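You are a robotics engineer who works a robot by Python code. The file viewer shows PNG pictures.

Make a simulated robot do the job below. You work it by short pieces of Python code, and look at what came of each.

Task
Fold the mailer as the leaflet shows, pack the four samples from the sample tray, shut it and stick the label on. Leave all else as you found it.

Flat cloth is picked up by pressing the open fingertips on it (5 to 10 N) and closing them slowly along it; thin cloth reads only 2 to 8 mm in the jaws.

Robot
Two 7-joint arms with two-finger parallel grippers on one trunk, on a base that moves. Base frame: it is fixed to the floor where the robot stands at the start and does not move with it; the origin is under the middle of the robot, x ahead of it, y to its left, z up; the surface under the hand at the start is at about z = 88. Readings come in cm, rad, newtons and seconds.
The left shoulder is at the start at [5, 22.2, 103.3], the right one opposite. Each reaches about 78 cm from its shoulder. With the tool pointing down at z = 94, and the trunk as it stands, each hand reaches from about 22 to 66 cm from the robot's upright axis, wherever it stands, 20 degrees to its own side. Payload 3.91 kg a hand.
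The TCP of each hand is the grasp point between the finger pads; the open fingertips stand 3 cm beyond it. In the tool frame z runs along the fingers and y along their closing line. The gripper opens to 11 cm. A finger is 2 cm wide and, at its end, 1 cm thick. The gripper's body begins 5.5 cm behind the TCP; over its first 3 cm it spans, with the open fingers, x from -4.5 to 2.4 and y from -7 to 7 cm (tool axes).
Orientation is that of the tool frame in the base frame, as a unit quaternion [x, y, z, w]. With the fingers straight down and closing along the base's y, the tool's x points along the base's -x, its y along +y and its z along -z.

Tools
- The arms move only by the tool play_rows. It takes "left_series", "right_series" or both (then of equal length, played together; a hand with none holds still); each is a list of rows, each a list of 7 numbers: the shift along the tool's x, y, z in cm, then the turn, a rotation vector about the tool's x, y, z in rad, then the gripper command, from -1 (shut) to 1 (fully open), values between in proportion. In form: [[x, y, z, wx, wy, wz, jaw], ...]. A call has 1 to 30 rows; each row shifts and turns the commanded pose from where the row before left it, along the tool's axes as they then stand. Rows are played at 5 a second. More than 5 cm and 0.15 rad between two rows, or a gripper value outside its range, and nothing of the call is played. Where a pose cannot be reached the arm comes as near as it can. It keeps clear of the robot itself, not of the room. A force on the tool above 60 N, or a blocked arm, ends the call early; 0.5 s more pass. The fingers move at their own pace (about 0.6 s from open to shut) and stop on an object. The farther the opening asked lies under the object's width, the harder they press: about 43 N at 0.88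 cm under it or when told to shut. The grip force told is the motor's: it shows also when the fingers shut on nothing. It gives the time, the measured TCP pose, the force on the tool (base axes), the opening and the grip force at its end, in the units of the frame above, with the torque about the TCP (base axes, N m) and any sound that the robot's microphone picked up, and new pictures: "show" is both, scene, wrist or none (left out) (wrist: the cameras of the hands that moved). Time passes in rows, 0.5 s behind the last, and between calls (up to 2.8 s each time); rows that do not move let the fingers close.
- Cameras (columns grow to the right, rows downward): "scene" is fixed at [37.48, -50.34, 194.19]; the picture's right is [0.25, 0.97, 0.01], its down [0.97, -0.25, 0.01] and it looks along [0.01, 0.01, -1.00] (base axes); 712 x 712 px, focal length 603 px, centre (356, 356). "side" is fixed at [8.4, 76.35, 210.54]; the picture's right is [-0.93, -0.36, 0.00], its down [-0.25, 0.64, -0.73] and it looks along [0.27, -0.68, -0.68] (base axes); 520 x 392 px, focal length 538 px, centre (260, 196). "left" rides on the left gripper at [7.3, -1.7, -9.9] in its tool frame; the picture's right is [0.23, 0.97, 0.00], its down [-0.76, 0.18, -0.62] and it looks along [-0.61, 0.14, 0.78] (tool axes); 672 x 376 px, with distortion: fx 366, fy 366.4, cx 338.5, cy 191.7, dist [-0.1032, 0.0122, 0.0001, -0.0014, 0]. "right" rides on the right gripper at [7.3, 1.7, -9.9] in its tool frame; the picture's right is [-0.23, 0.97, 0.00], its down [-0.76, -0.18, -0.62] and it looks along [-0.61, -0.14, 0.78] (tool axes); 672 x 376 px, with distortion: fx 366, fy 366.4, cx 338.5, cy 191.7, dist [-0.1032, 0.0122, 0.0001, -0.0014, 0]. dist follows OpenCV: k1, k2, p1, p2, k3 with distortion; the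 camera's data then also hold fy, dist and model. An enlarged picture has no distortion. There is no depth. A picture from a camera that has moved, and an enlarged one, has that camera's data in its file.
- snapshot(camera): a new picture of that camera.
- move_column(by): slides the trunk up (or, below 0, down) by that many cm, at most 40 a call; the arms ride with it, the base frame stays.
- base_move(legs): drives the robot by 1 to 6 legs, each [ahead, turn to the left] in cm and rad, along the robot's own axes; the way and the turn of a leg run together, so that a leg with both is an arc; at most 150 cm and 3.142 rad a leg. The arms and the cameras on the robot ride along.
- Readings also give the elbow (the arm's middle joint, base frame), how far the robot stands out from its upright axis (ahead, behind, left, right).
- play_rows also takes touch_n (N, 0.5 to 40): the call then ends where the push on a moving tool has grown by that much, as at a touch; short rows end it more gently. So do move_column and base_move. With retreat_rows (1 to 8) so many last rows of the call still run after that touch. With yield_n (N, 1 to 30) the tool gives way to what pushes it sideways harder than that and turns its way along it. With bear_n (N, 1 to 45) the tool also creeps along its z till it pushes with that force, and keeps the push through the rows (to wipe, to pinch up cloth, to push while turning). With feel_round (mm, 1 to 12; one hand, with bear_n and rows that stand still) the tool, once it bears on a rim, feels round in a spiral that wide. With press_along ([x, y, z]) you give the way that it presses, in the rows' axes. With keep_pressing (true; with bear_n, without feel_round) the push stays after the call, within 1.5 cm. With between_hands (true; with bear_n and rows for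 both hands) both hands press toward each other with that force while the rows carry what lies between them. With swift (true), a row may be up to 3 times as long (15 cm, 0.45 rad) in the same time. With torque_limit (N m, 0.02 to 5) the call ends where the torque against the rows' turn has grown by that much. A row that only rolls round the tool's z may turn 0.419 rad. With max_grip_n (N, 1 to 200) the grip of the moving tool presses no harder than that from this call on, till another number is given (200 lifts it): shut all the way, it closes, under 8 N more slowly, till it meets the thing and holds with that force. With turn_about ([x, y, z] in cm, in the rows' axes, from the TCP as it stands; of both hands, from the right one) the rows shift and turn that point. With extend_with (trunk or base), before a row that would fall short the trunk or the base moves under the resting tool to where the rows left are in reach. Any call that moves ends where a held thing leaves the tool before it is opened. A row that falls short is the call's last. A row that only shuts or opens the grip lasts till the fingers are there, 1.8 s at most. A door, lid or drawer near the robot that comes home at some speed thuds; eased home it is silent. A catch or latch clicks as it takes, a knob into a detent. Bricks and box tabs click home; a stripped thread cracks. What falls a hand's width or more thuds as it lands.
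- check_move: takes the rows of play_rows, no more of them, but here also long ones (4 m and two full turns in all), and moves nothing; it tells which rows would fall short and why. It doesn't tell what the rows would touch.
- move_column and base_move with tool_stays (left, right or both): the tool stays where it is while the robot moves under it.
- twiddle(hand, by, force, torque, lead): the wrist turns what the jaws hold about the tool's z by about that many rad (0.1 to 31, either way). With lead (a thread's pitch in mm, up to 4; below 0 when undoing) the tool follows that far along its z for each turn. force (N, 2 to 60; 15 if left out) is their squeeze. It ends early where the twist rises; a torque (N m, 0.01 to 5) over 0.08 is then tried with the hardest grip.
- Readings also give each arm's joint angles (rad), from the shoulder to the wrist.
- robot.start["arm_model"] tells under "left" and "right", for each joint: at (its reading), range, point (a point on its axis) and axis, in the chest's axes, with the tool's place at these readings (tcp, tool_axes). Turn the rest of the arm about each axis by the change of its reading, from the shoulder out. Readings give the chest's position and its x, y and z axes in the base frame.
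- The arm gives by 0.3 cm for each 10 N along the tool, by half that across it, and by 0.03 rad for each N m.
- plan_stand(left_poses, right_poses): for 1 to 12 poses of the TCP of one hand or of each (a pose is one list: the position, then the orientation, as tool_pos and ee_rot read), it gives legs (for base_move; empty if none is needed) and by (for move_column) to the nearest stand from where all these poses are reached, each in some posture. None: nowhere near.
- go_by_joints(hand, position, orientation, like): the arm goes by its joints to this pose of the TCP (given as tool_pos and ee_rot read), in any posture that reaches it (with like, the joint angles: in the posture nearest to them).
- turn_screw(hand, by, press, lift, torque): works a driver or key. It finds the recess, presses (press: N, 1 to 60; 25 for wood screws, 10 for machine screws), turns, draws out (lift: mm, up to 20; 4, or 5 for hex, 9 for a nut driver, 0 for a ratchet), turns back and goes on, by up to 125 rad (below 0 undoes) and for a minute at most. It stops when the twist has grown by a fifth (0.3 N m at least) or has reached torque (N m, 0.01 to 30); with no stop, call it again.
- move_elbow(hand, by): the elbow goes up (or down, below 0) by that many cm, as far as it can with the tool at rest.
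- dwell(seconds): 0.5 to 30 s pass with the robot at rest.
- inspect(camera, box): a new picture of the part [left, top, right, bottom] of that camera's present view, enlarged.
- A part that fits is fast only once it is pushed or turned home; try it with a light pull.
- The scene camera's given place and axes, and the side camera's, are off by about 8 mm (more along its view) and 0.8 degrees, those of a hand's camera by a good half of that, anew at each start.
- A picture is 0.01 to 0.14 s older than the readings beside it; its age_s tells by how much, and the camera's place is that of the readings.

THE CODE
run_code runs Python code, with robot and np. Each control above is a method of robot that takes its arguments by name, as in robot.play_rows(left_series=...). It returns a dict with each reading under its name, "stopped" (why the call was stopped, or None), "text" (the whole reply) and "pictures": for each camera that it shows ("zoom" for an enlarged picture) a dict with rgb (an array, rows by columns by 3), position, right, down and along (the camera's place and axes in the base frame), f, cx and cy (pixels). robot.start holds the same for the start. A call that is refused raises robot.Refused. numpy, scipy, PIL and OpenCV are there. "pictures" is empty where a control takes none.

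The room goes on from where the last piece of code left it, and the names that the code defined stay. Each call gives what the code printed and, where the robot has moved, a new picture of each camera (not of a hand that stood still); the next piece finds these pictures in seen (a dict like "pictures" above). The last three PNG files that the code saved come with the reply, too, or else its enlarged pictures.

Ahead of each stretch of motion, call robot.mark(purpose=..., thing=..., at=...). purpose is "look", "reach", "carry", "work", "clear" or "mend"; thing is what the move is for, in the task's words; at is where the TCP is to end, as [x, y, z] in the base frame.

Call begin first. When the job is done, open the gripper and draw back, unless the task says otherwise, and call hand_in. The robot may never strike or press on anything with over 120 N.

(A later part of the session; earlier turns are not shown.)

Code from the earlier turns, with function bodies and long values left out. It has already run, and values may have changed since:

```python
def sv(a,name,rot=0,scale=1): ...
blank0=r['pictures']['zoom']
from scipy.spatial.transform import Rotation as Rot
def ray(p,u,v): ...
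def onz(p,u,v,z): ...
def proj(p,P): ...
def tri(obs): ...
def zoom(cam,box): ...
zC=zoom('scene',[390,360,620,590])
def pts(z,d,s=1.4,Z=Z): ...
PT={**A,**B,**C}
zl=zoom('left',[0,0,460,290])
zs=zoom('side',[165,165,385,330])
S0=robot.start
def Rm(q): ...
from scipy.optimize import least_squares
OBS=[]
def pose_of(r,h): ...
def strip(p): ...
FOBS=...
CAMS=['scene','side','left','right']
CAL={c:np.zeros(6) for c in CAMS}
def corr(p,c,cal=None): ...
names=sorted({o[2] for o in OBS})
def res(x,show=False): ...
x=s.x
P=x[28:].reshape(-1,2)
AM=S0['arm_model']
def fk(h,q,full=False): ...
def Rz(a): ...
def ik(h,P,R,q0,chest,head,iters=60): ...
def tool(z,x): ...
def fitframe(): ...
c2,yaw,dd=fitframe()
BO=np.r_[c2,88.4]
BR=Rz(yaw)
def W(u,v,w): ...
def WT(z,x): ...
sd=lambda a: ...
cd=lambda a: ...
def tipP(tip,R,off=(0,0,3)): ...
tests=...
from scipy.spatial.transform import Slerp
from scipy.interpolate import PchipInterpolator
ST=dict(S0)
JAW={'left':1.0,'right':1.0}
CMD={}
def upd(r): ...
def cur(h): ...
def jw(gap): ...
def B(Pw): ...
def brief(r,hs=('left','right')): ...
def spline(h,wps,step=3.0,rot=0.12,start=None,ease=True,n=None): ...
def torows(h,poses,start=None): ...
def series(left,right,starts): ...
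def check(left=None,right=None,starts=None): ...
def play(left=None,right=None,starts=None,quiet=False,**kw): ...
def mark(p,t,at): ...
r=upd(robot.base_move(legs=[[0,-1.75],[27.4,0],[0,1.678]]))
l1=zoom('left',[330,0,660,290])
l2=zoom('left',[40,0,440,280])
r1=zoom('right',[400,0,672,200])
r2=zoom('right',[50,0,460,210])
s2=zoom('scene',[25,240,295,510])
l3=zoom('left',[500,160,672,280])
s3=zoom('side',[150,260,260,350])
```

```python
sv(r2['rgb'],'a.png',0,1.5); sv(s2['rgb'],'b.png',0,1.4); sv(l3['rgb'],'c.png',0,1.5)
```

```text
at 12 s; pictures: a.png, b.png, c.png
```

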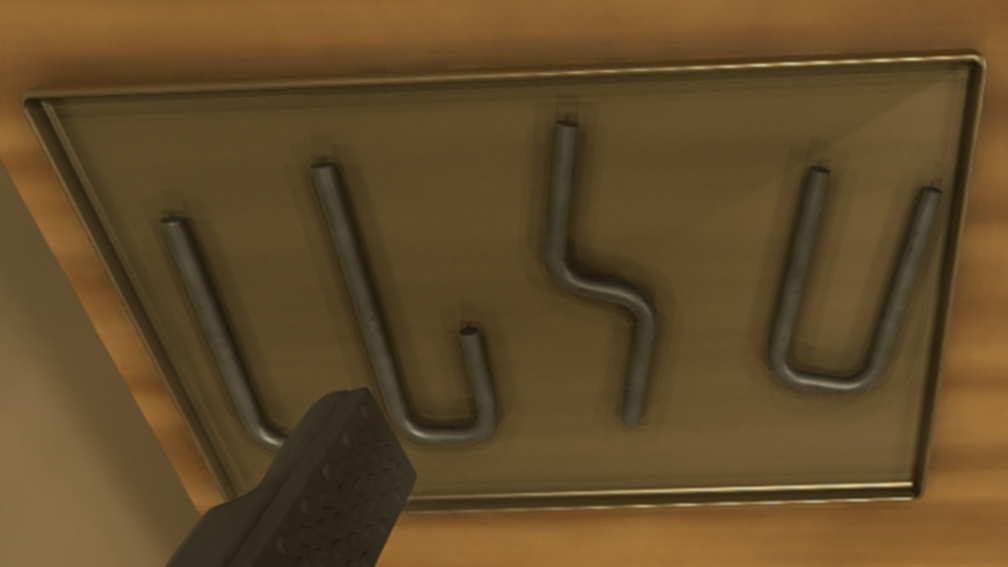

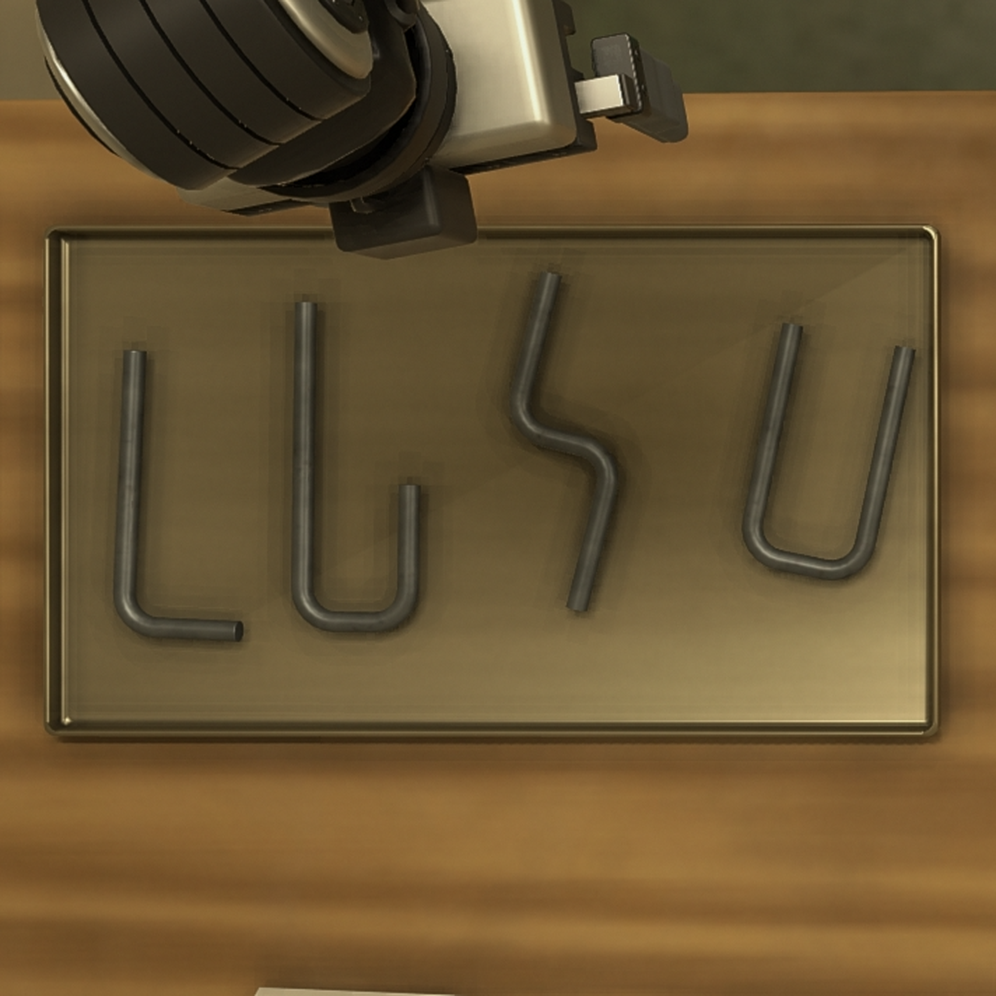

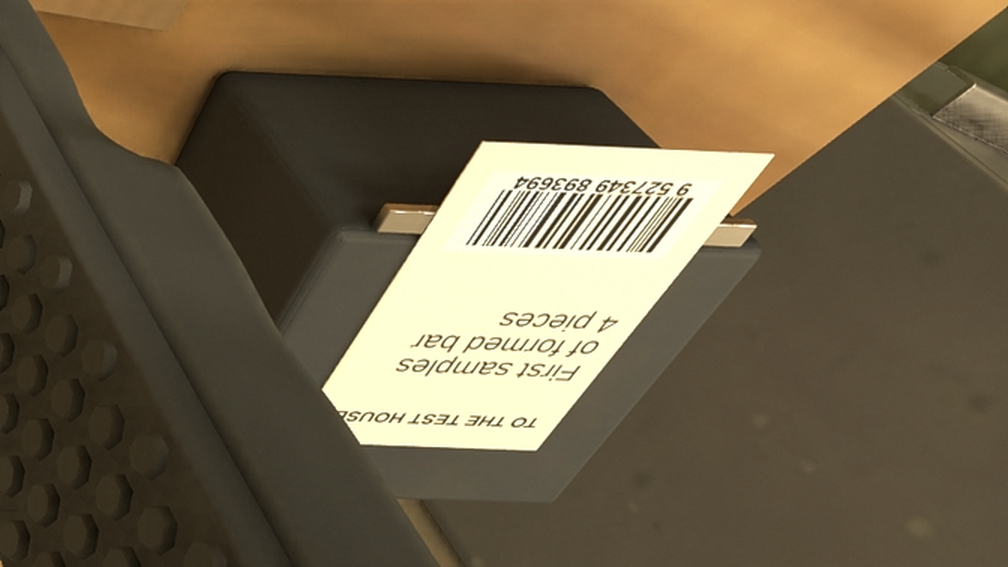

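```python
def add(cam,p,d,s=1.5):
    for k,(u,v) in d.items(): OBS.append((cam,strip(p),k,u/s,v/s))
OBS=[o for o in OBS if not(o[0]=='right' and o[2]=='sL_b')]
add('left',l1,dict(slotLf1=(519,96),slotLf2=(527,98),slotLf3=(505,153),slotLf4=(497,151),slotLb1=(467,227),slotLb2=(474,228),slotLb3=(457,270),slotLb4=(450,269),iL_f=(782,135),iL_b=(648,329),dL1=(453,446),dL2=(432,490),sL_f=(670,90)))
add('left',l2,dict(slotRf3=(497,55),slotRf4=(487,53),slotRb1=(485,148),slotRb2=(494,149),slotRb3=(493,202),slotRb4=(484,201),iR_b=(204,166),dR1=(400,392),dR2=(404,444),bRb=(482,232)))
add('right',r1,dict(slotRf1=(828,155),slotRf2=(838,153),slotRf3=(815,226),slotRf4=(805,228),slotRb1=(776,330),slotRb2=(784,328),slotRb3=(766,386),slotRb4=(757,387),iR_f=(445,206),sR_f=(636,147),bRf=(837,101)))
add('left',l3,dict(labFR=(483,141),labFL=(775,154),labBL=(537,450)))
add('left',zl,dict(labFR=(650,349),labFL=(835,368)))
add('side',s3,dict(labFR=(585,263),labFL=(517,430),labBL=(222,356),labBR=(301,195)),1.6)
OBS.append(('scene',strip(S0['pictures']['scene']),'labFR',678.5,337.5))
OBS.append(('scene',strip(S0['pictures']['scene']),'labBR',702,404))
have={o[2] for o in OBS if o[0]=='scene'}
for k in {o[2] for o in OBS}-have:
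    if k in PT:
        uv=proj(blank0,PT[k])[0]; OBS.append(('scene',strip(blank0),k,uv[0],uv[1]))
ZT=None
def bundle(show=True):
    global names,P3,FG
    names=sorted({o[2] for o in OBS})
    init={k:tri([(corr(o[1],o[0]),o[3],o[4]) for o in OBS if o[2]==k])[0] for k in names}
    def res(x,show=False):
        cal={c:x[6*i:6*i+6] for i,c in enumerate(CAMS)}
        zt=x[24]; fg=x[25:28]; Pp=x[28:].reshape(-1,3); r=[]; cache={}
        for c,p,k,u,v in OBS:
            X=Pp[names.index(k)]
            key=(c,p['f'],p['cx'],tuple(p['position']))
            if key not in cache: cache[key]=corr(p,c,cal)
            e=(proj(cache[key],X)[0]-[u,v])/p['f']*np.linalg.norm(X-p['position'])/(0.1 if c=='side' else 0.05)
            r+=list(e)
            if show and np.abs(e).max()>2.5: print(c,k,e*0.05)
        for k in names:
            if k.startswith(('slot','bR','bL')): r.append((Pp[names.index(k),2]-zt)/0.02)
            elif not k.startswith('lab'): r.append((Pp[names.index(k),2]-zt)/0.5)
        for c,p,(tp,R),(sx,sy),u,v in FOBS:
            X=tp+R@np.array([sx*fg[0],sy*fg[1],fg[2]])
            r+=list((proj(corr(p,c,cal),X)[0]-[u,v])/p['f']*15/0.03)
        for c in CAMS:
            s=1 if c in('scene','side') else 0.55
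            r+=list(cal[c][:3]/(np.array([.5,.5,.9])*s))+list(cal[c][3:]/(0.009*s))
        r+=[(zt-88.15)/0.5 if ZT is None else (zt-ZT)/0.04,(fg[0]-1)/0.1,(fg[1]-5.5)/0.3,(fg[2]-3)/0.2]
        return np.array(r)
    x0=np.r_[np.concatenate([CAL[c] for c in CAMS]),88.4,1,5.7,3,np.array([init[k] for k in names]).ravel()]
    s=least_squares(res,x0,loss='soft_l1',max_nfev=25);x=s.x
    res(x,show)
    for i,c in enumerate(CAMS): CAL[c]=x[6*i:6*i+6].copy(); print(c,x[6*i:6*i+3],np.degrees(x[6*i+3:6*i+6]))
    FG=x[25:28]; print('zt,finger',x[24:28],np.sqrt(np.diag(np.linalg.inv(s.jac.T@s.jac)))[24:31])
    P3=dict(zip(names,x[28:].reshape(-1,3)))
    return x[24]
zt=bundle()
def frame_from_slots(zt):
    global BO,BR,yaw
    L=np.mean([P3[k] for k in names if k.startswith('slotL')],0);R_=np.mean([P3[k] for k in names if k.startswith('slotR')],0)
    d=L-R_; yaw=np.arctan2(-d[0],d[1]); BO=np.r_[(L+R_)[:2]/2,zt]; BR=Rz(yaw); print(BO,np.degrees(yaw),np.linalg.norm(d))
frame_from_slots(zt)
for k in names:
    if not k.startswith('slot'): print(k,B(P3[k]),P3[k] if k.startswith('lab') else '')
for k in ('edge1','edge2'):
    uv=proj(blank0,PT[k])[0]; print(k,B(onz(corr(blank0,'scene'),*uv,zt-0.15)))
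```

```text
left iL_b [0.17 0.01]
scene [-0.11 -0.08  0.97] [ 0.61 -0.34  0.43]
side [ 0.   -0.29  0.89] [ 0.   -0.57  0.03]
left [0.44 0.05 0.33] [-0.06  0.43  0.28]
right [0.32 0.34 0.57] [ 0.58  0.28 -0.57]
zt,finger [88.51  0.99  5.69  2.82] [0.27 0.02 0.11 0.24 0.17 0.06 0.28]
[ 41.13 -29.53  88.51] -4.081488766585803 22.366837231226146
bLb [ 7.7 11.6 -0. ] 
bLf [-7.67 11.89 -0.  ] 
bRb [  7.7  -11.56  -0.  ] 
bRf [ -7.8 -11.6  -0. ] 
beR2 [ 13.08 -18.7   -0.06] 
dL1 [21.49 17.02 -0.09] 
dL2 [26.97 17.04 -0.04] 
dR1 [ 21.36 -16.98   0.18] 
dR2 [ 26.88 -17.06  -0.1 ] 
feL_t2 [-13.13  18.75   0.08] 
fwL_top [-14.9   11.62  -0.17] 
iL_b [ 7.18 26.88 -0.17] 
iL_f [-7.04 26.96 -0.01] 
iR_b [  6.99 -26.83   0.04] 
iR_f [ -7.03 -26.88  -0.11] 
labBL [14.47 40.25  7.34] [58.43  9.59 95.86]
labBR [15.79 32.62  7.07] [59.21  1.88 95.58]
labFL [ 3.26 38.35  7.39] [47.12  8.49 95.9 ]
labFR [ 4.51 30.81  7.37] [47.82  0.88 95.89]
lidL1 [29.78 10.54  0.29] 
sL_b [ 7.82 19.19 -0.11] 
sL_f [-7.73 19.52 -0.73] 
sR_f [ -7.72 -19.2   -0.1 ] 
edge1 [-11.61  18.88  -0.15]
edge2 [-9.09 32.34 -0.15]
at 12 s; pictures: none, as the robot has not moved
```

```python
def chest(): return np.array(ST['chest position']),float(np.arctan2(ST['chest axes'][1][0],ST['chest axes'][0][0]))
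print(chest())
def sim(h,poses,q=None,every=1):
    q=np.array(ST[h+'_joint angles']) if q is None else q
    for i,w in enumerate(poses):
        q,e,el=ik(h,w[0],w[1],q,*chest(),100)
        if i%every==0 or i==len(poses)-1 or e>0.005: print(i,round(e,3),q,'elbow',B(el))
    return q
al=35
RF=WT([sd(al),0,-cd(al)],[-1,0,0]); E=(-1,0,3)
def fwp(u,w,v=10.3,R=RF): return (tipP(W(u,v,w),R,E),R,-1)
wp=[fwp(-17.5,4),fwp(-14.2,-2),fwp(-14.2,0.3)]+[fwp(-7.7-5.6*cd(a),5.6*sd(a)) for a in (30,60,90,120,135)]
sim('left',wp)
check(left=wp)
RH=WT([0,0,-1],[-1,0,0])
qh,e,el=ik('right',tipP(W(2,-5,5),RH),RH,[1.4,0.6,-1.45,1.7,-1.5,1.4,-2.0],*chest(),200); print(qh,e,B(el))
qh,e,el=ik('right',tipP(W(2,-5,5),RH),RH,[1.4,0.6,1.45,1.7,1.5,1.4,2.0],*chest(),200); print(qh,e,B(el))
```

```text
(array([ -4.78, -26.88, 113.14]), 0.07757719845466748)
0 0.127 [ 1.29  0.33 -1.54  2.49 -2.32  1.99 -1.3 ] elbow [-18.09  33.93  16.82]
1 0.002 [ 1.21  0.51 -1.73  2.49 -2.63  1.77 -1.37] elbow [-21.4   38.45  14.83]
2 0.027 [ 1.15  0.49 -1.58  2.49 -2.57  1.86 -1.46] elbow [-21.54  37.78  13.5 ]
3 0.007 [ 1.18  0.5  -1.46  2.49 -2.47  1.88 -1.51] elbow [-21.3   38.09  14.47]
4 0.0 [ 1.23  0.5  -1.39  2.45 -2.39  1.87 -1.56] elbow [-20.86  38.27  15.85]
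5 0.0 [ 1.25  0.5  -1.36  2.36 -2.36  1.81 -1.64] elbow [-20.7   38.44  16.64]
6 0.0 [ 1.25  0.51 -1.36  2.26 -2.38  1.73 -1.71] elbow [-20.75  38.5   16.6 ]
7 0.0 [ 1.24  0.51 -1.38  2.21 -2.4   1.69 -1.73] elbow [-20.84  38.47  16.29]
8 rows; left hand would fall short: row 1, 2, 3, 4, 5 (row 1: joint 4 at its end (1 is at the shoulder); short by 7.6 cm and 0.157 rad; another posture of the arm reaches the last pose; with extend_with the robot looks for a place from which the rows are in reach)
[ 1.58  0.54 -1.51  1.62 -1.56  1.64 -1.91] 3.485412975297353e-06 [ -9.48 -31.4   25.03]
[ 0.78 -0.38  0.23  1.46  2.63  1.99  2.98] 0.39814490278510173 [-18.63  -8.21   6.23]
at 12 s; pictures: scene, side
```

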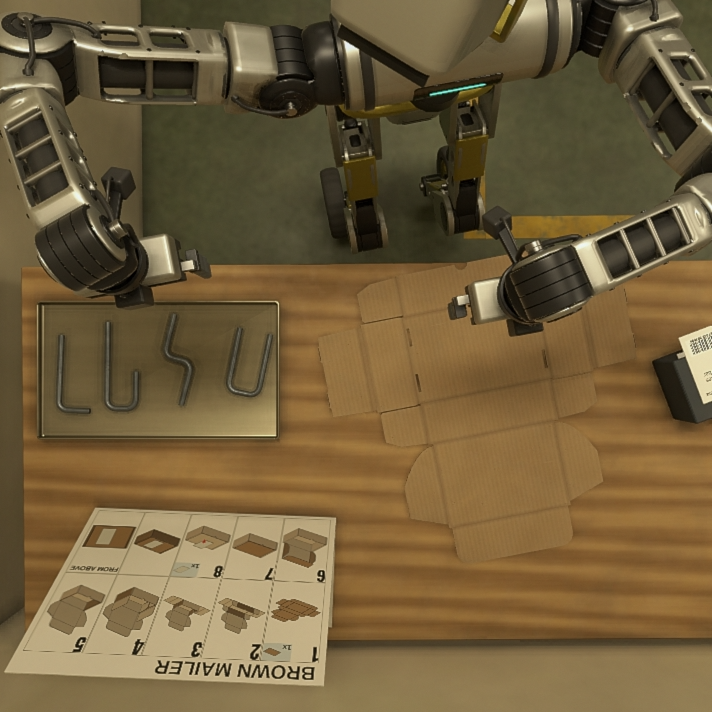

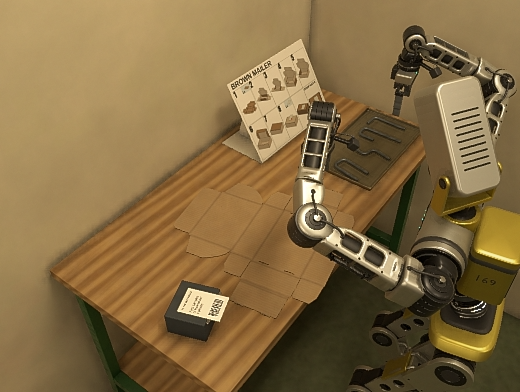

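```python
def chest(): return np.array(ST['chest position']),float(np.arctan2(ST['chest axes'][0][1],ST['chest axes'][0][0]))
for h in ('left','right'):
    p,R=fk(h,ST[h+'_joint angles']); c,hd=chest(); print(Rz(hd)@p+c,cur(h)[0])
for al in (22,27):
    RF=WT([sd(al),0,-cd(al)],[-1,0,0])
    wp=[fwp(-16.2,4,R=RF),fwp(-14.2,-2,R=RF),fwp(-14.2,0.3,R=RF)]+[fwp(-7.7-5.6*cd(a),5.6*sd(a),R=RF) for a in (30,60,90,120,135)]
    sim('left',wp)
    check(left=spline('left',wp))
qh,e,el=ik('right',tipP(W(2,-5,5),RH),RH,[1.4,0.6,-1.45,1.7,-1.5,1.4,-2.0],*chest(),200); print(qh,e,B(el))
```

```text
[ 35.43 -30.22 116.59] [ 35.57 -30.31 116.56]
[ 21.1  -71.67 119.03] [ 21.22 -71.71 119.11]
0 0.095 [ 1.23  0.54 -1.29  2.49 -2.02  1.98 -1.35] elbow [-15.6   35.12  16.34]
1 0.019 [ 1.01  0.65 -1.38  2.49 -2.36  1.87 -1.49] elbow [-19.49  37.93  11.74]
2 0.036 [ 0.97  0.6  -1.23  2.49 -2.3   1.99 -1.54] elbow [-19.27  36.62  10.58]
3 0.006 [ 1.06  0.61 -1.18  2.49 -2.19  1.99 -1.54] elbow [-18.27  37.07  12.8 ]
4 0.0 [ 1.11  0.61 -1.12  2.44 -2.11  1.99 -1.58] elbow [-17.58  37.04  14.19]
5 0.0 [ 1.14  0.61 -1.1   2.34 -2.1   1.95 -1.67] elbow [-17.3   37.12  14.95]
6 0.0 [ 1.14  0.62 -1.11  2.24 -2.14  1.89 -1.76] elbow [-17.36  37.2   14.94]
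7 0.0 [ 1.13  0.62 -1.13  2.2  -2.16  1.85 -1.79] elbow [-17.5   37.24  14.68]
22 rows; left hand would fall short: row 10, 11, 12 (row 10: joint 4 at its end (1 is at the shoulder); short by 0.7 cm and 0.017 rad; another posture of the arm reaches the last pose; with extend_with the robot looks for a place from which the rows are in reach)
0 0.133 [ 1.27  0.5  -1.38  2.49 -2.11  1.99 -1.3 ] elbow [-14.83  33.95  16.91]
1 0.051 [ 0.93  0.61 -1.38  2.49 -2.52  1.92 -1.52] elbow [-20.06  37.     9.81]
2 0.071 [ 0.98  0.58 -1.31  2.49 -2.42  1.99 -1.51] elbow [-18.85  35.99  10.57]
3 0.045 [ 1.07  0.59 -1.25  2.49 -2.29  1.99 -1.52] elbow [-17.83  36.46  12.87]
4 0.0 [ 1.11  0.62 -1.18  2.49 -2.22  1.98 -1.56] elbow [-17.69  37.18  14.15]
5 0.0 [ 1.14  0.63 -1.15  2.4  -2.2   1.94 -1.64] elbow [-17.52  37.43  14.95]
6 0.0 [ 1.14  0.64 -1.16  2.3  -2.23  1.87 -1.72] elbow [-17.66  37.65  14.96]
7 0.0 [ 1.13  0.64 -1.18  2.26 -2.26  1.83 -1.75] elbow [-17.83  37.73  14.7 ]
22 rows; left hand would fall short: row 10, 11, 12, 13 (row 10: joint 4 at its end (1 is at the shoulder); short by 2.1 cm and 0.035 rad; another posture of the arm reaches the last pose; with extend_with the robot looks for a place from which the rows are in reach)
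[ 1.59  0.3  -1.52  1.44 -1.56  1.63 -2.02] 1.464104085970511e-05 [-12.18 -30.07  25.2 ]
at 12 s; pictures: scene, side
```

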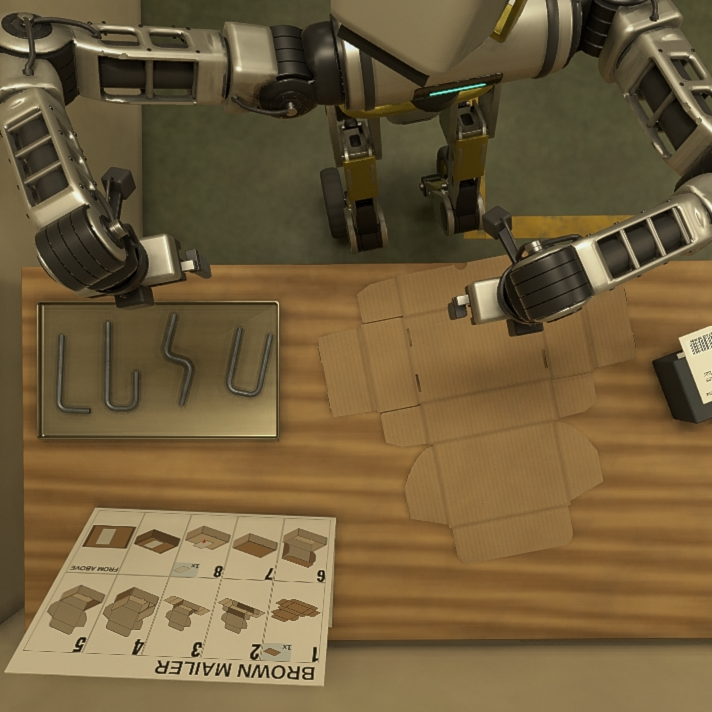

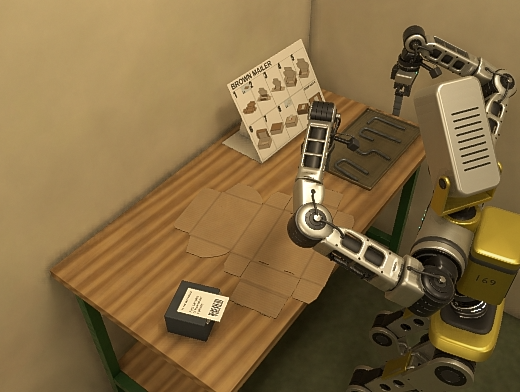

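```python
a=zoom('scene',[390,360,620,590]); b=zoom('side',[165,165,385,330])
sv(np.concatenate([zC['rgb'],a['rgb']],1),'a.png')
sv(np.concatenate([zs['rgb'],b['rgb']],1),'b.png',0,1.5)
c=zoom('left',[130,130,460,300]); sv(c['rgb'],'c.png',0,1.5)
```

```text
at 12 s; pictures: a.png, b.png, c.png
```

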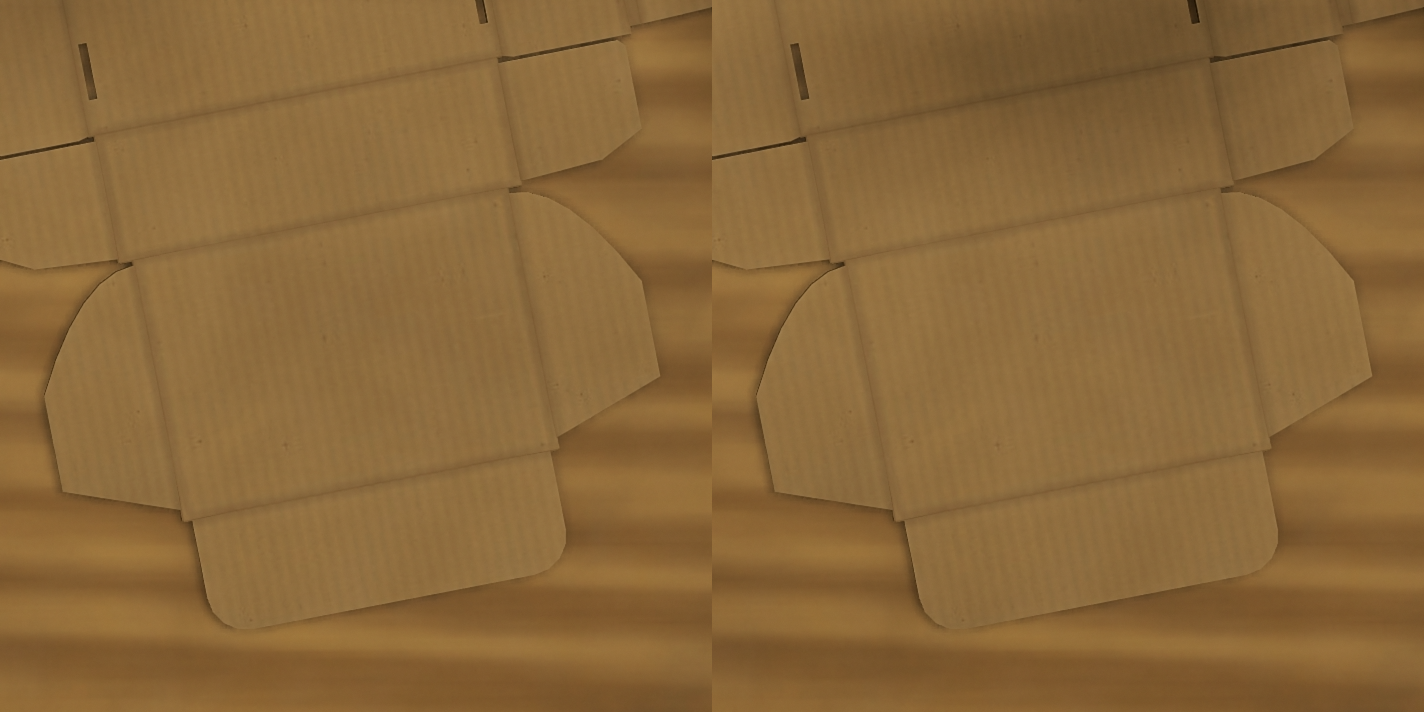

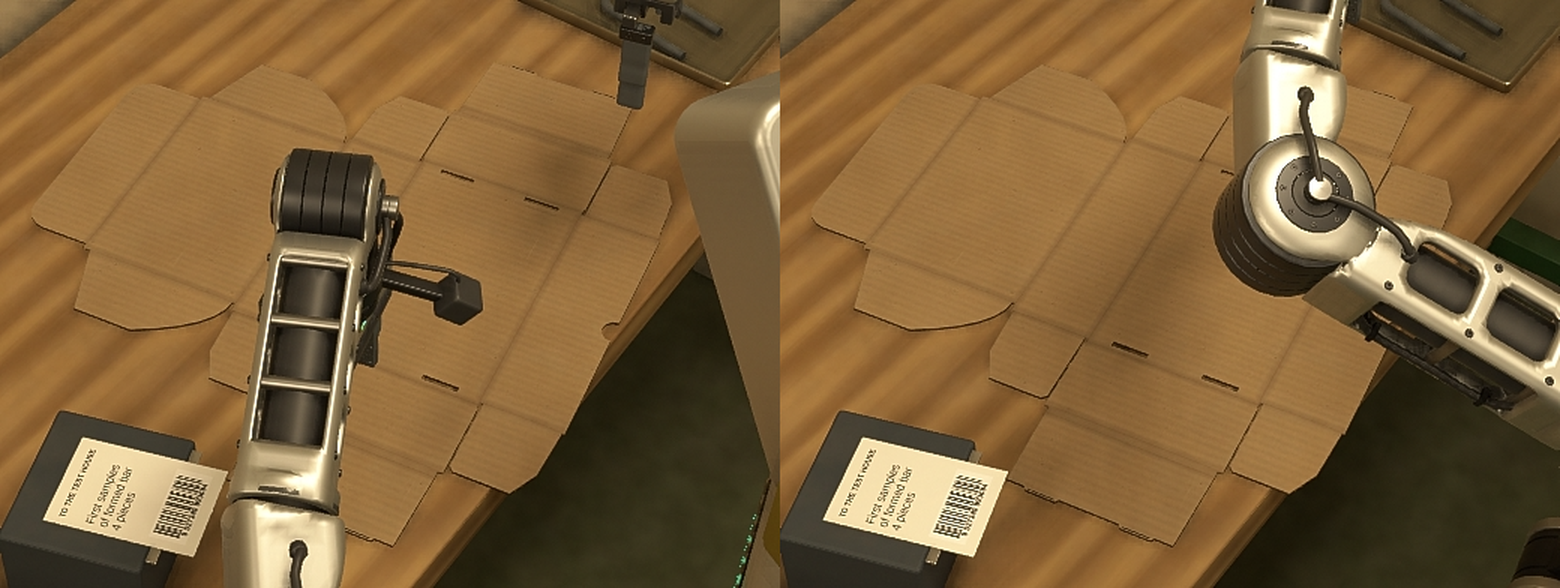

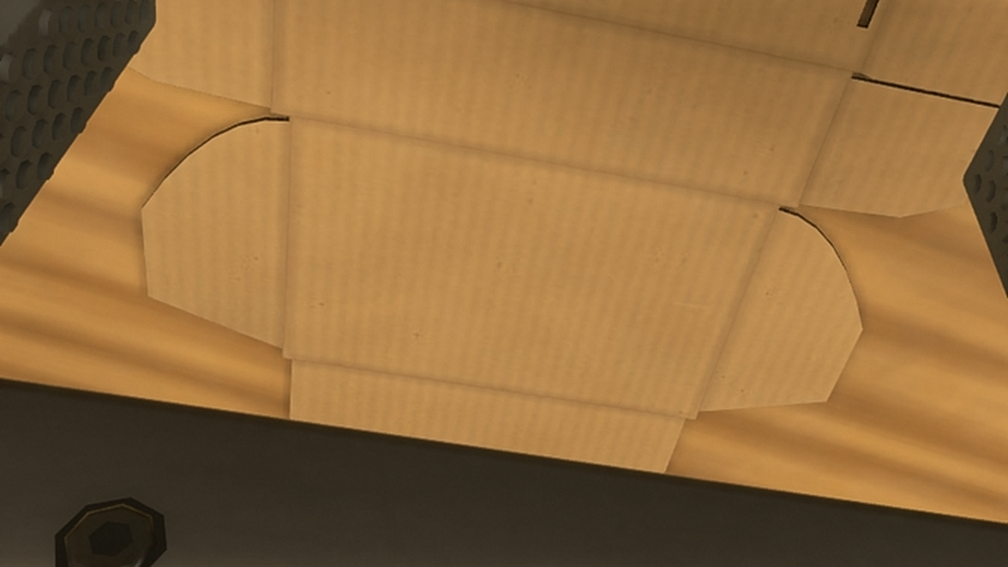

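```python
def RFp(al): return WT([sd(al),0,-cd(al)],[0,-1,0])
PF=(0,5.6,2.9)
def fwp(u,w,al=25,v=10.3,j=1): R=RFp(al); return (tipP(W(u,v,w),R,PF),R,j)
wp=[fwp(-16.2,2.2),fwp(-14.25,-2.2),fwp(-14.25,0.3)]+[fwp(-7.7-5.6*cd(a),5.6*sd(a)) for a in (30,60,90,120,135)]
sim('left',wp)
pl=spline('left',[(W(-12,7,16),Slerp([0,1],Rot.from_matrix([cur('left')[1],RFp(25)]))(0.6).as_matrix(),1),wp[0]],step=3.5,rot=0.125)
sim('left',pl,every=5)
print(len(pl),np.abs(np.array(torows('left',pl))).max(0))
```

```text
0 0.0 [ 1.67  0.69 -1.67  2.46 -1.98  1.58  0.22] elbow [-16.61  38.82  26.82]
1 0.0 [ 1.57  0.69 -1.77  2.38 -2.15  1.5   0.18] elbow [-16.49  38.78  24.31]
2 0.0 [ 1.63  0.69 -1.72  2.39 -2.05  1.53  0.17] elbow [-16.62  38.93  25.74]
3 0.0 [ 1.68  0.7  -1.67  2.34 -1.96  1.53  0.09] elbow [-16.84  39.09  27.14]
4 0.0 [ 1.72  0.7  -1.63  2.26 -1.89  1.53  0.01] elbow [-16.94  39.06  28.14]
5 0.0 [ 1.73  0.69 -1.62  2.16 -1.88  1.5  -0.08] elbow [-16.75  38.75  28.36]
6 0.0 [ 1.71  0.67 -1.64  2.05 -1.9   1.46 -0.15] elbow [-16.32  38.23  27.86]
7 0.0 [ 1.69  0.66 -1.65  2.01 -1.92  1.44 -0.18] elbow [-16.08  37.96  27.38]
0 0.0 [ 1.93  0.2  -1.3   1.46 -1.24  1.92 -1.73] elbow [-13.37  25.43  35.58]
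5 0.0 [ 1.87  0.47 -1.34  1.94 -1.31  1.72 -1.11] elbow [-14.68  33.01  33.25]
10 0.0 [ 1.8   0.66 -1.48  2.31 -1.59  1.57 -0.42] elbow [-16.68  38.08  30.39]
15 0.0 [ 1.68  0.69 -1.64  2.45 -1.94  1.58  0.15] elbow [-16.7   38.92  27.02]
16 0.0 [ 1.66  0.69 -1.66  2.46 -1.98  1.59  0.21] elbow [-16.6   38.84  26.49]
17 [0.73 1.34 1.37 0.03 0.03 0.11 1.  ]
at 12 s; pictures: none, as the robot has not moved
```

```python
mark('reach','mailer front wall',wp[0][0])
r=play(left=pl)
tgt=tipP(W(2,-6.5,5),RH)
mark('reach','mailer base (hold down)',tipP(W(2,-6.5,0),RH))
qh,e,el=ik('right',tgt,RH,[1.6,0.35,-1.5,1.45,-1.55,1.6,-2.0],*chest(),200)
r=upd(robot.go_by_joints(hand='right',position=tgt.tolist(),orientation=Rot.from_matrix(RH).as_quat().tolist(),like=qh.tolist()))
brief(r); print(ST['chest position'])
```

```text
t 15.6 stopped: None
  left tcp [ 29.51 -18.52  95.82] tip(box) [-11.1   10.15   4.59] z [ 0.43 -0.   -0.9 ] F(box) [ 0.14 -0.59 -1.1 ] gap 11.01 gf 0.0 q [ 1.79  0.68 -1.79  2.47 -1.96  1.49  0.27]
  > left joints allow a turn about the tool's z of: [3.665, -2.967]
t 19.2 stopped: None
  left tcp [ 29.54 -18.54  95.81] tip(box) [-11.07  10.14   4.58] z [ 0.42  0.   -0.91] F(box) [0.39 0.13 0.2 ] gap 11.01 gf 0.1 q [ 1.78  0.67 -1.8   2.47 -1.98  1.49  0.27]
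  right tcp [ 42.68 -36.22  96.5 ] tip(box) [ 2.02 -6.58  4.99] z [ 0.   -0.01 -1.  ] F(box) [-0.06  0.8   0.2 ] gap 10.99 gf 0.1 q [ 1.57  0.35 -1.51  1.47 -1.58  1.64 -2.02]
[-4.61, -26.93, 113.66]
at 19 s; pictures: scene, right, left, side
```

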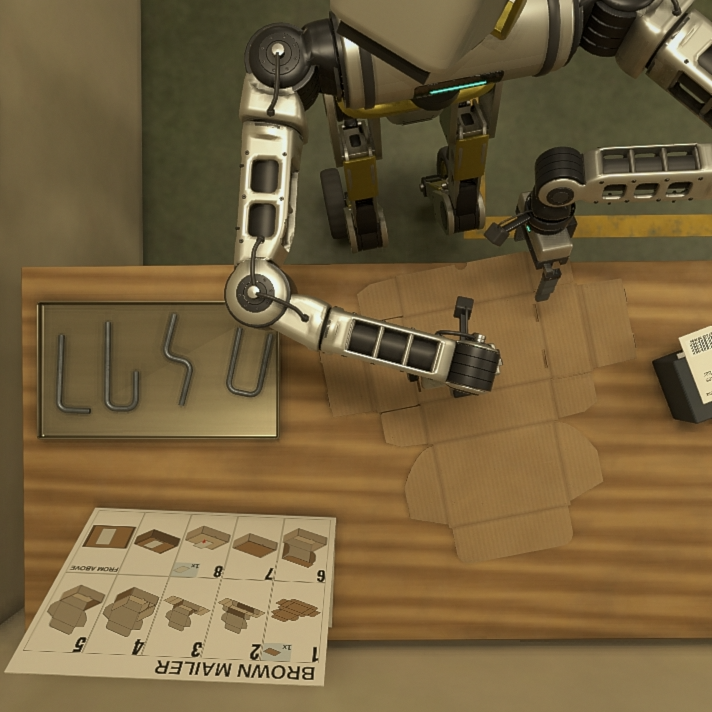

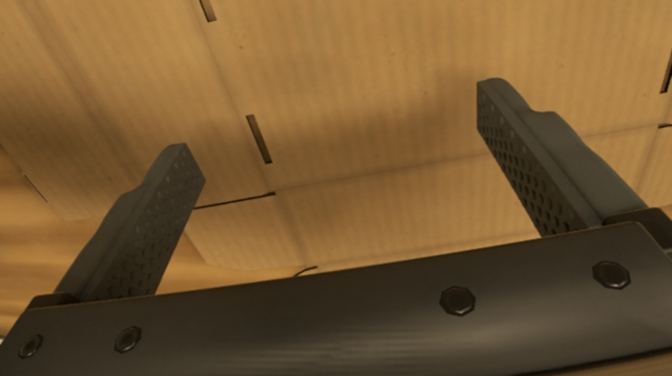

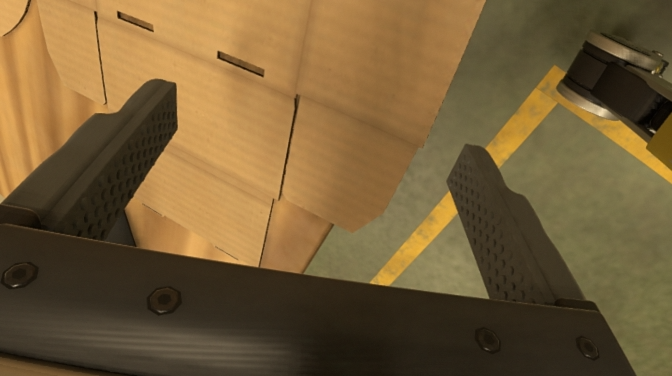

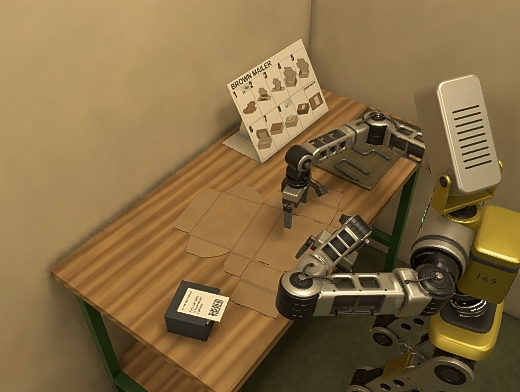

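```python
l4=zoom('left',[90,0,470,250]); sv(l4['rgb'],'a.png',0,1.5)
r4=zoom('right',[130,0,400,230]); sv(r4['rgb'],'b.png',0,1.5)
r5=zoom('right',[540,0,672,150]); sv(r5['rgb'],'c.png',0,1.5)
mark('reach','mailer base (hold down)',tipP(W(2,-6.5,0),RH))
r=play(right=spline('right',[(tipP(W(2,-6.5,1.0),RH),RH,jw(7))],step=1.5))
r=play(right=spline('right',[(tipP(W(2,-6.5,-1.0),RH),RH,jw(7))],step=0.3,ease=False),touch_n=4)
def still(h,n): return [[0,0,0,0,0,0,JAW[h]]]*n
r=upd(robot.play_rows(right_series=still('right',4),bear_n=15,keep_pressing=True)); brief(r,['right'])
```

```text
t 20.4 stopped: None
  right tcp [ 42.64 -35.94  92.36] tip(box) [ 1.97 -6.27  0.85] z [ 0.  0. -1.] F(box) [ 0.87 -0.94  0.5 ] gap 7.02 gf 0.0 q [ 1.5   0.35 -1.55  1.47 -1.64  1.56 -2.03]
  > right joints allow a turn about the tool's z of: [5.061, -0.873]
t 22.4 stopped: stopped in row 7 (right hand): the force on the tool changed by as much as was asked; the commanded pose now lies on the row's line, as far along as the tool got
  right tcp [ 42.66 -36.19  91.32] tip(box) [ 2.01 -6.52 -0.19] z [ 0.  0. -1.] F(box) [-0.09 -0.21  1.  ] gap 7.02 gf 0.3 q [ 1.48  0.35 -1.56  1.47 -1.65  1.54 -2.03]
  > right joints allow a turn about the tool's z of: [5.061, -0.873]
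  > stopped in row 7 (right hand): the force on the tool changed by as much as was asked; the commanded pose now lies on the row's line, as far along as the tool got
t 23.3 stopped: None
  right tcp [ 42.67 -36.17  91.3 ] tip(box) [ 2.01 -6.51 -0.21] z [ 0.  0. -1.] F(box) [-2.12 -1.15 15.3 ] gap 7.03 gf 0.6 q [ 1.48  0.35 -1.56  1.46 -1.65  1.54 -2.03]
  > right joints allow a turn about the tool's z of: [5.061, -0.873]
at 23 s; pictures: scene, right, side, a.png, b.png, c.png
```

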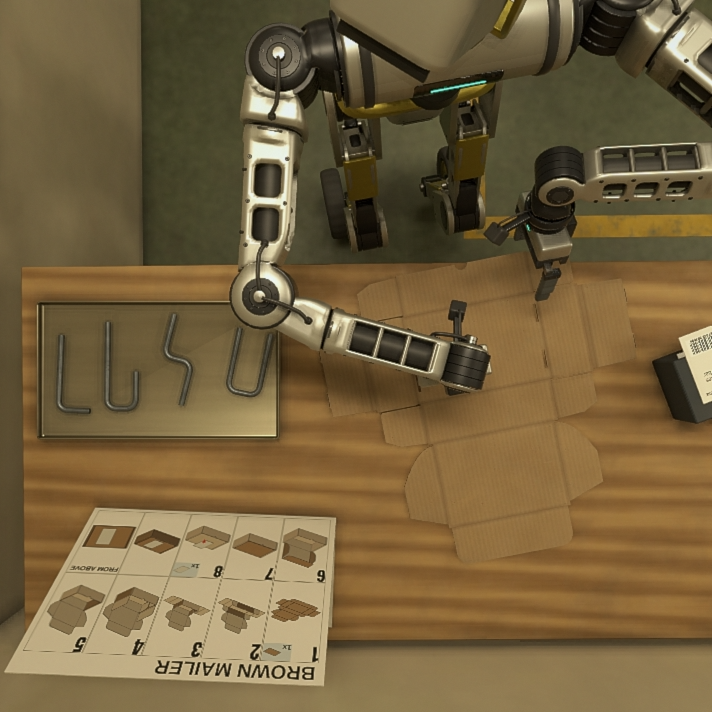

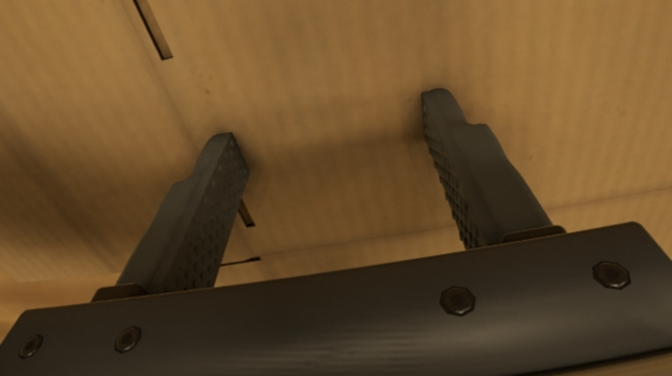

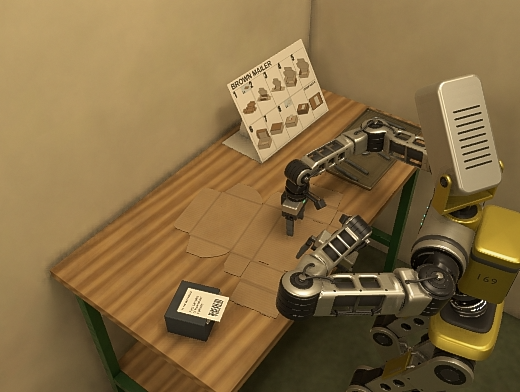

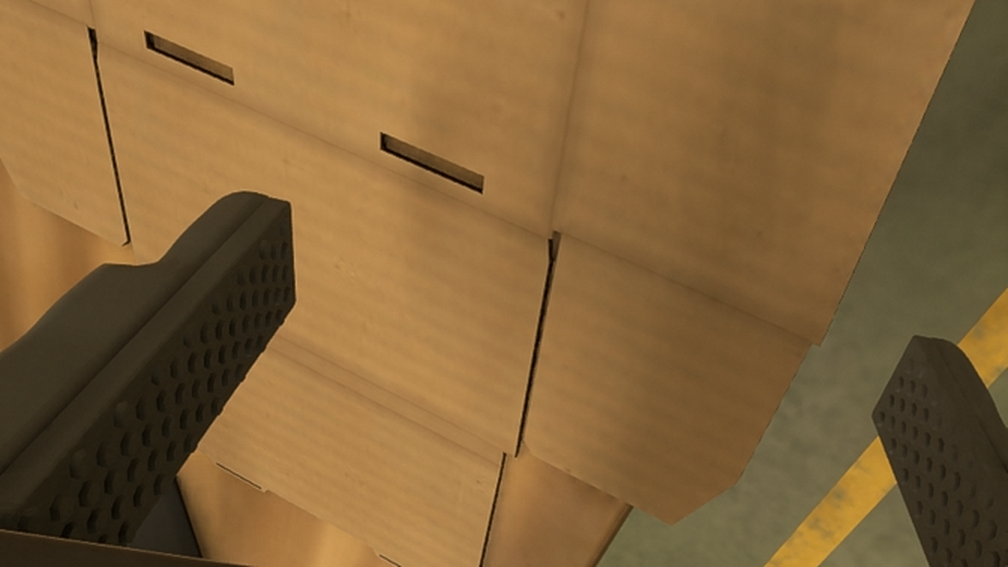

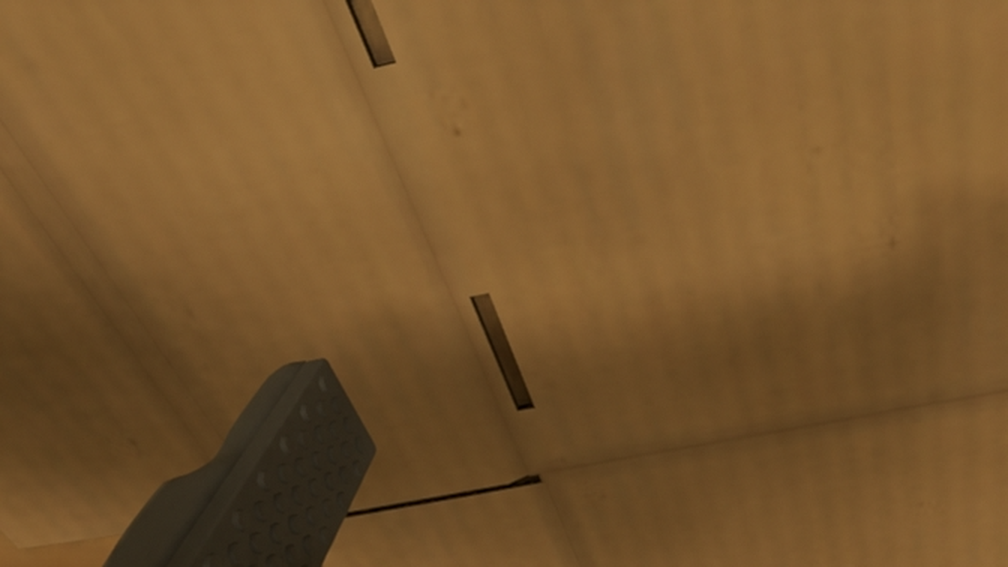

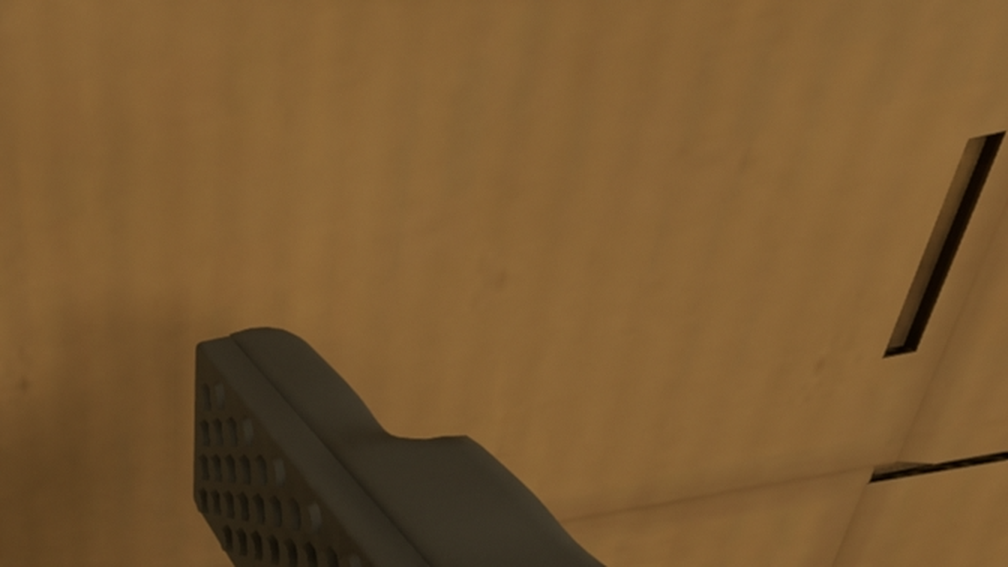

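```python
add('left',l4,dict(slotLb4=(144,30),slotLb3=(146,48),slotLb2=(234,85),slotLb1=(233,67),slotLf4=(381,132),slotLf3=(380,149),slotLf2=(483,194),slotLf1=(484,176),fwL_top=(821,346),feL_t2=(672,525),sL_f=(516,457)))
add('right',r4,dict(slotRf3=(396,63),slotRf4=(374,68),slotRb1=(470,297),slotRb2=(489,293),slotRb3=(535,407),slotRb4=(518,410)))
add('right',r5,dict(slotLb1=(969,139),slotLb2=(1005,130),slotLb3=(916,351),slotLb4=(883,358)))
ZT=88.32
zt=bundle(); frame_from_slots(zt)
for k in names:
    if not k.startswith('slot'): print(k,B(P3[k]),P3[k] if k.startswith('lab') else '')
cl=corr(l4,'left')
for uv in ((821,346),(975,0),(632,506),(597,566),(555,231)): print(uv,B(onz(cl,uv[0]/1.5,uv[1]/1.5,zt-(0.17 if uv[1]>500 else 0))))
for k in ('edge1','edge2'):
    uv=proj(blank0,PT[k])[0]; print(k,B(onz(corr(blank0,'scene'),*uv,zt-0.17)))
# all outline points in the box frame
OUT={}
for k in PT:
    uv=proj(blank0,PT[k])[0]; OUT[k]=B(onz(corr(blank0,'scene'),*uv,zt))[:2]
print({k:tuple(np.round(v,2).tolist()) for k,v in OUT.items()})
p,R=cur('left'); print(B(p+R@np.array([0,5.6,2.9])))
```

```text
right slotLf3 [0.01 0.15]
right slotLf4 [-0.05  0.15]
left iL_b [ 0.17 -0.  ]
scene [ 0.83 -0.03  0.41] [ 0.4  -0.86  0.27]
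side [ 0.52 -0.21  0.74] [ 0.08 -0.87  0.06]
left [ 0.47 -0.    0.45] [-0.54  0.36  0.08]
right [0.33 0.25 0.65] [-0.03  0.29 -0.64]
zt,finger [88.48  0.98  5.6   2.67] [0.09 0.01 0.02 0.07 0.05 0.04 0.09]
[ 41.5  -29.57  88.48] -3.9250458693567767 22.40249004920769
bLb [ 7.71 11.6  -0.  ] 
bLf [-7.69 11.91  0.  ] 
bRb [  7.74 -11.58  -0.  ] 
bRf [ -7.83 -11.64  -0.01] 
beR2 [ 13.15 -18.76   0.01] 
dL1 [21.52 17.04  0.06] 
dL2 [27.   17.04  0.15] 
dR1 [ 21.48 -17.04   0.25] 
dR2 [ 27.02 -17.11   0.02] 
feL_t2 [-13.16  18.76   0.1 ] 
fwL_top [-14.95  11.65  -0.12] 
iL_b [ 7.19 26.91 -0.14] 
iL_f [-7.04 26.96 -0.03] 
iR_b [  7.05 -26.94  -0.01] 
iR_f [ -7.09 -26.94  -0.1 ] 
labBL [14.44 40.29  7.43] [58.66  9.64 95.91]
labBR [15.77 32.65  7.16] [59.47  1.92 95.64]
labFL [ 3.22 38.39  7.39] [47.34  8.51 95.86]
labFR [ 4.47 30.87  7.38] [48.08  0.92 95.86]
lidL1 [29.84 10.55  0.42] 
sL_b [ 7.83 19.21 -0.09] 
sL_f [-7.78 19.22 -0.04] 
sR_f [ -7.77 -19.23  -0.11] 
(821, 346) [-14.97  11.64   0.  ]
(975, 0) [-14.97   4.36   0.  ]
(632, 506) [-11.76  19.07  -0.17]
(597, 566) [-11.24  22.19  -0.17]
(555, 231) [-7.8  11.63  0.  ]
edge1 [-11.64  18.89  -0.17]
edge2 [-9.11 32.33 -0.17]
{'fwL_top': (-14.94, 11.57), 'fwL_bot': (-7.78, 11.59), 'feL_t1': (-14.43, 16.34), 'feL_t2': (-13.17, 18.79), 'feL_b': (-8.36, 18.76), 'feL_b2': (-7.98, 18.37), 'sL_f': (-7.76, 19.24), 'sL_b': (7.81, 19.17), 'spL_f': (-7.35, 19.87), 'spL_b': (7.38, 19.85), 'iL_f': (-7.06, 26.96), 'iL_b': (7.1, 26.88), 'slotLf1': (-5.65, 10.98), 'slotLf2': (-5.61, 11.45), 'slotLf3': (-2.45, 11.43), 'slotLf4': (-2.45, 10.98), 'slotLb1': (2.45, 10.96), 'slotLb2': (2.48, 11.4), 'slotLb3': (5.64, 11.41), 'slotLb4': (5.64, 10.96), 'bLb': (7.66, 11.55), 'bLf': (-7.68, 11.92), 'sLb0': (7.67, 11.87), 'tabLf': (-5.43, 27.32), 'tabLb':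 (5.43, 27.21), 'edge1': (-11.63, 18.83), 'edge2': (-9.1, 32.24), 'sR_f': (-7.81, -19.23), 'sR_b': (7.78, -19.25), 'spR_f': (-7.38, -19.8), 'spR_b': (7.38, -19.86), 'iR_f': (-7.08, -26.91), 'iR_b': (7.06, -26.94), 'slotRf1': (-5.65, -11.43), 'slotRf2': (-5.62, -10.98), 'slotRf3': (-2.48, -10.96), 'slotRf4': (-2.48, -11.42), 'slotRb1': (2.46, -11.42), 'slotRb2': (2.46, -10.96), 'slotRb3': (5.63, -10.96), 'slotRb4': (5.62, -11.44), 'bRf': (-7.75, -11.64), 'bRb': (7.76, -11.6), 'sRb0': (7.68, -11.87), 'bwR_top': (14.98, -11.59), 'lidR0': (15.13, -10.82), 'beR1': (8.37, -18.74), 'beR2': (13.13, -18.76), 'beR3': (14.43, -16.22), 'bwL_top': (15.04, 11.47), 'lidL0': (15.03, 10.74), 'lidR0c': (15.09, -10.84), 'lidL1': (29.96, 10.67), 'lidR1': (29.94, -10.8), 'tuckL': (30.0, 10.26), 'tuckR': (30.01, -10.24), 'tuckE1': (36.58, -8.45), 'tuckE2': (36.62, 7.9), 'dL1': (21.58, 17.09), 'dL2': (27.02, 17.05), 'dL3': (29.23, 10.73), 'dR1': (21.5, -17.1), 'dR2': (27.04, -17.11), 'dR3': (29.28, -10.79)}
[-16.69  10.26   2.19]
at 23 s; pictures: none, as the robot has not moved
```

```python
TIP=2.8; BO[2]=88.5
PF=(0,5.55,TIP)
def fwp(u,w,al=25,v=10.3,j=1): R=RFp(al); return (tipP(W(u,v,w),R,PF),R,j)
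def fwe(th,e,al=25): return fwp(-7.76-7.2*cd(th)+e*sd(al),-0.08+7.2*sd(th)-e*cd(al),al)
def fwr(th,r=5.4,al=25): return fwp(-7.76-r*cd(th)-0.1*sd(th),-0.08+r*sd(th)-0.1*cd(th),al)
mark('reach','mailer front wall',fwp(-14.3,-2.2)[0])
r=play(left=spline('left',[fwp(-14.3,-2.2)],step=1.0),touch_n=5)
p,R=cur('left'); print(B(p+R@np.array(PF)))
if not r['stopped']:
    mark('work','mailer front wall',fwe(50,1.3)[0])
    r=play(left=spline('left',[fwe(0,1.55),fwe(10,1.3),fwe(20,1.05),fwe(30,0.95),fwe(40,1.0),fwe(50,1.3)],step=0.7),touch_n=9)
    p,R=cur('left'); print(B(p+R@np.array(PF)))
```

```text
t 26.4 stopped: None
  left tcp [ 31.93 -18.47  91.2 ] tip(box) [-9.03 10.41 -0.01] z [ 0.43 -0.   -0.9 ] F(box) [-0.25  0.78 -0.2 ] gap 11.01 gf 0.1 q [ 1.67  0.67 -1.9   2.37 -2.15  1.41  0.23]
  > left joints allow a turn about the tool's z of: [3.665, -3.316]
[-14.13  10.42  -2.2 ]
t 29.9 stopped: None
  left tcp [ 34.14 -18.71  97.66] tip(box) [-6.85 10.34  6.43] z [ 0.41  0.   -0.91] F(box) [-4.46  3.7  -1.7 ] gap 11.01 gf 0.3 q [ 1.8   0.69 -1.77  2.3  -1.9   1.44  0.07]
  > left joints allow a turn about the tool's z of: [3.142, -3.142]
[-11.99  10.38   4.32]
at 30 s; pictures: scene, left, side
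```

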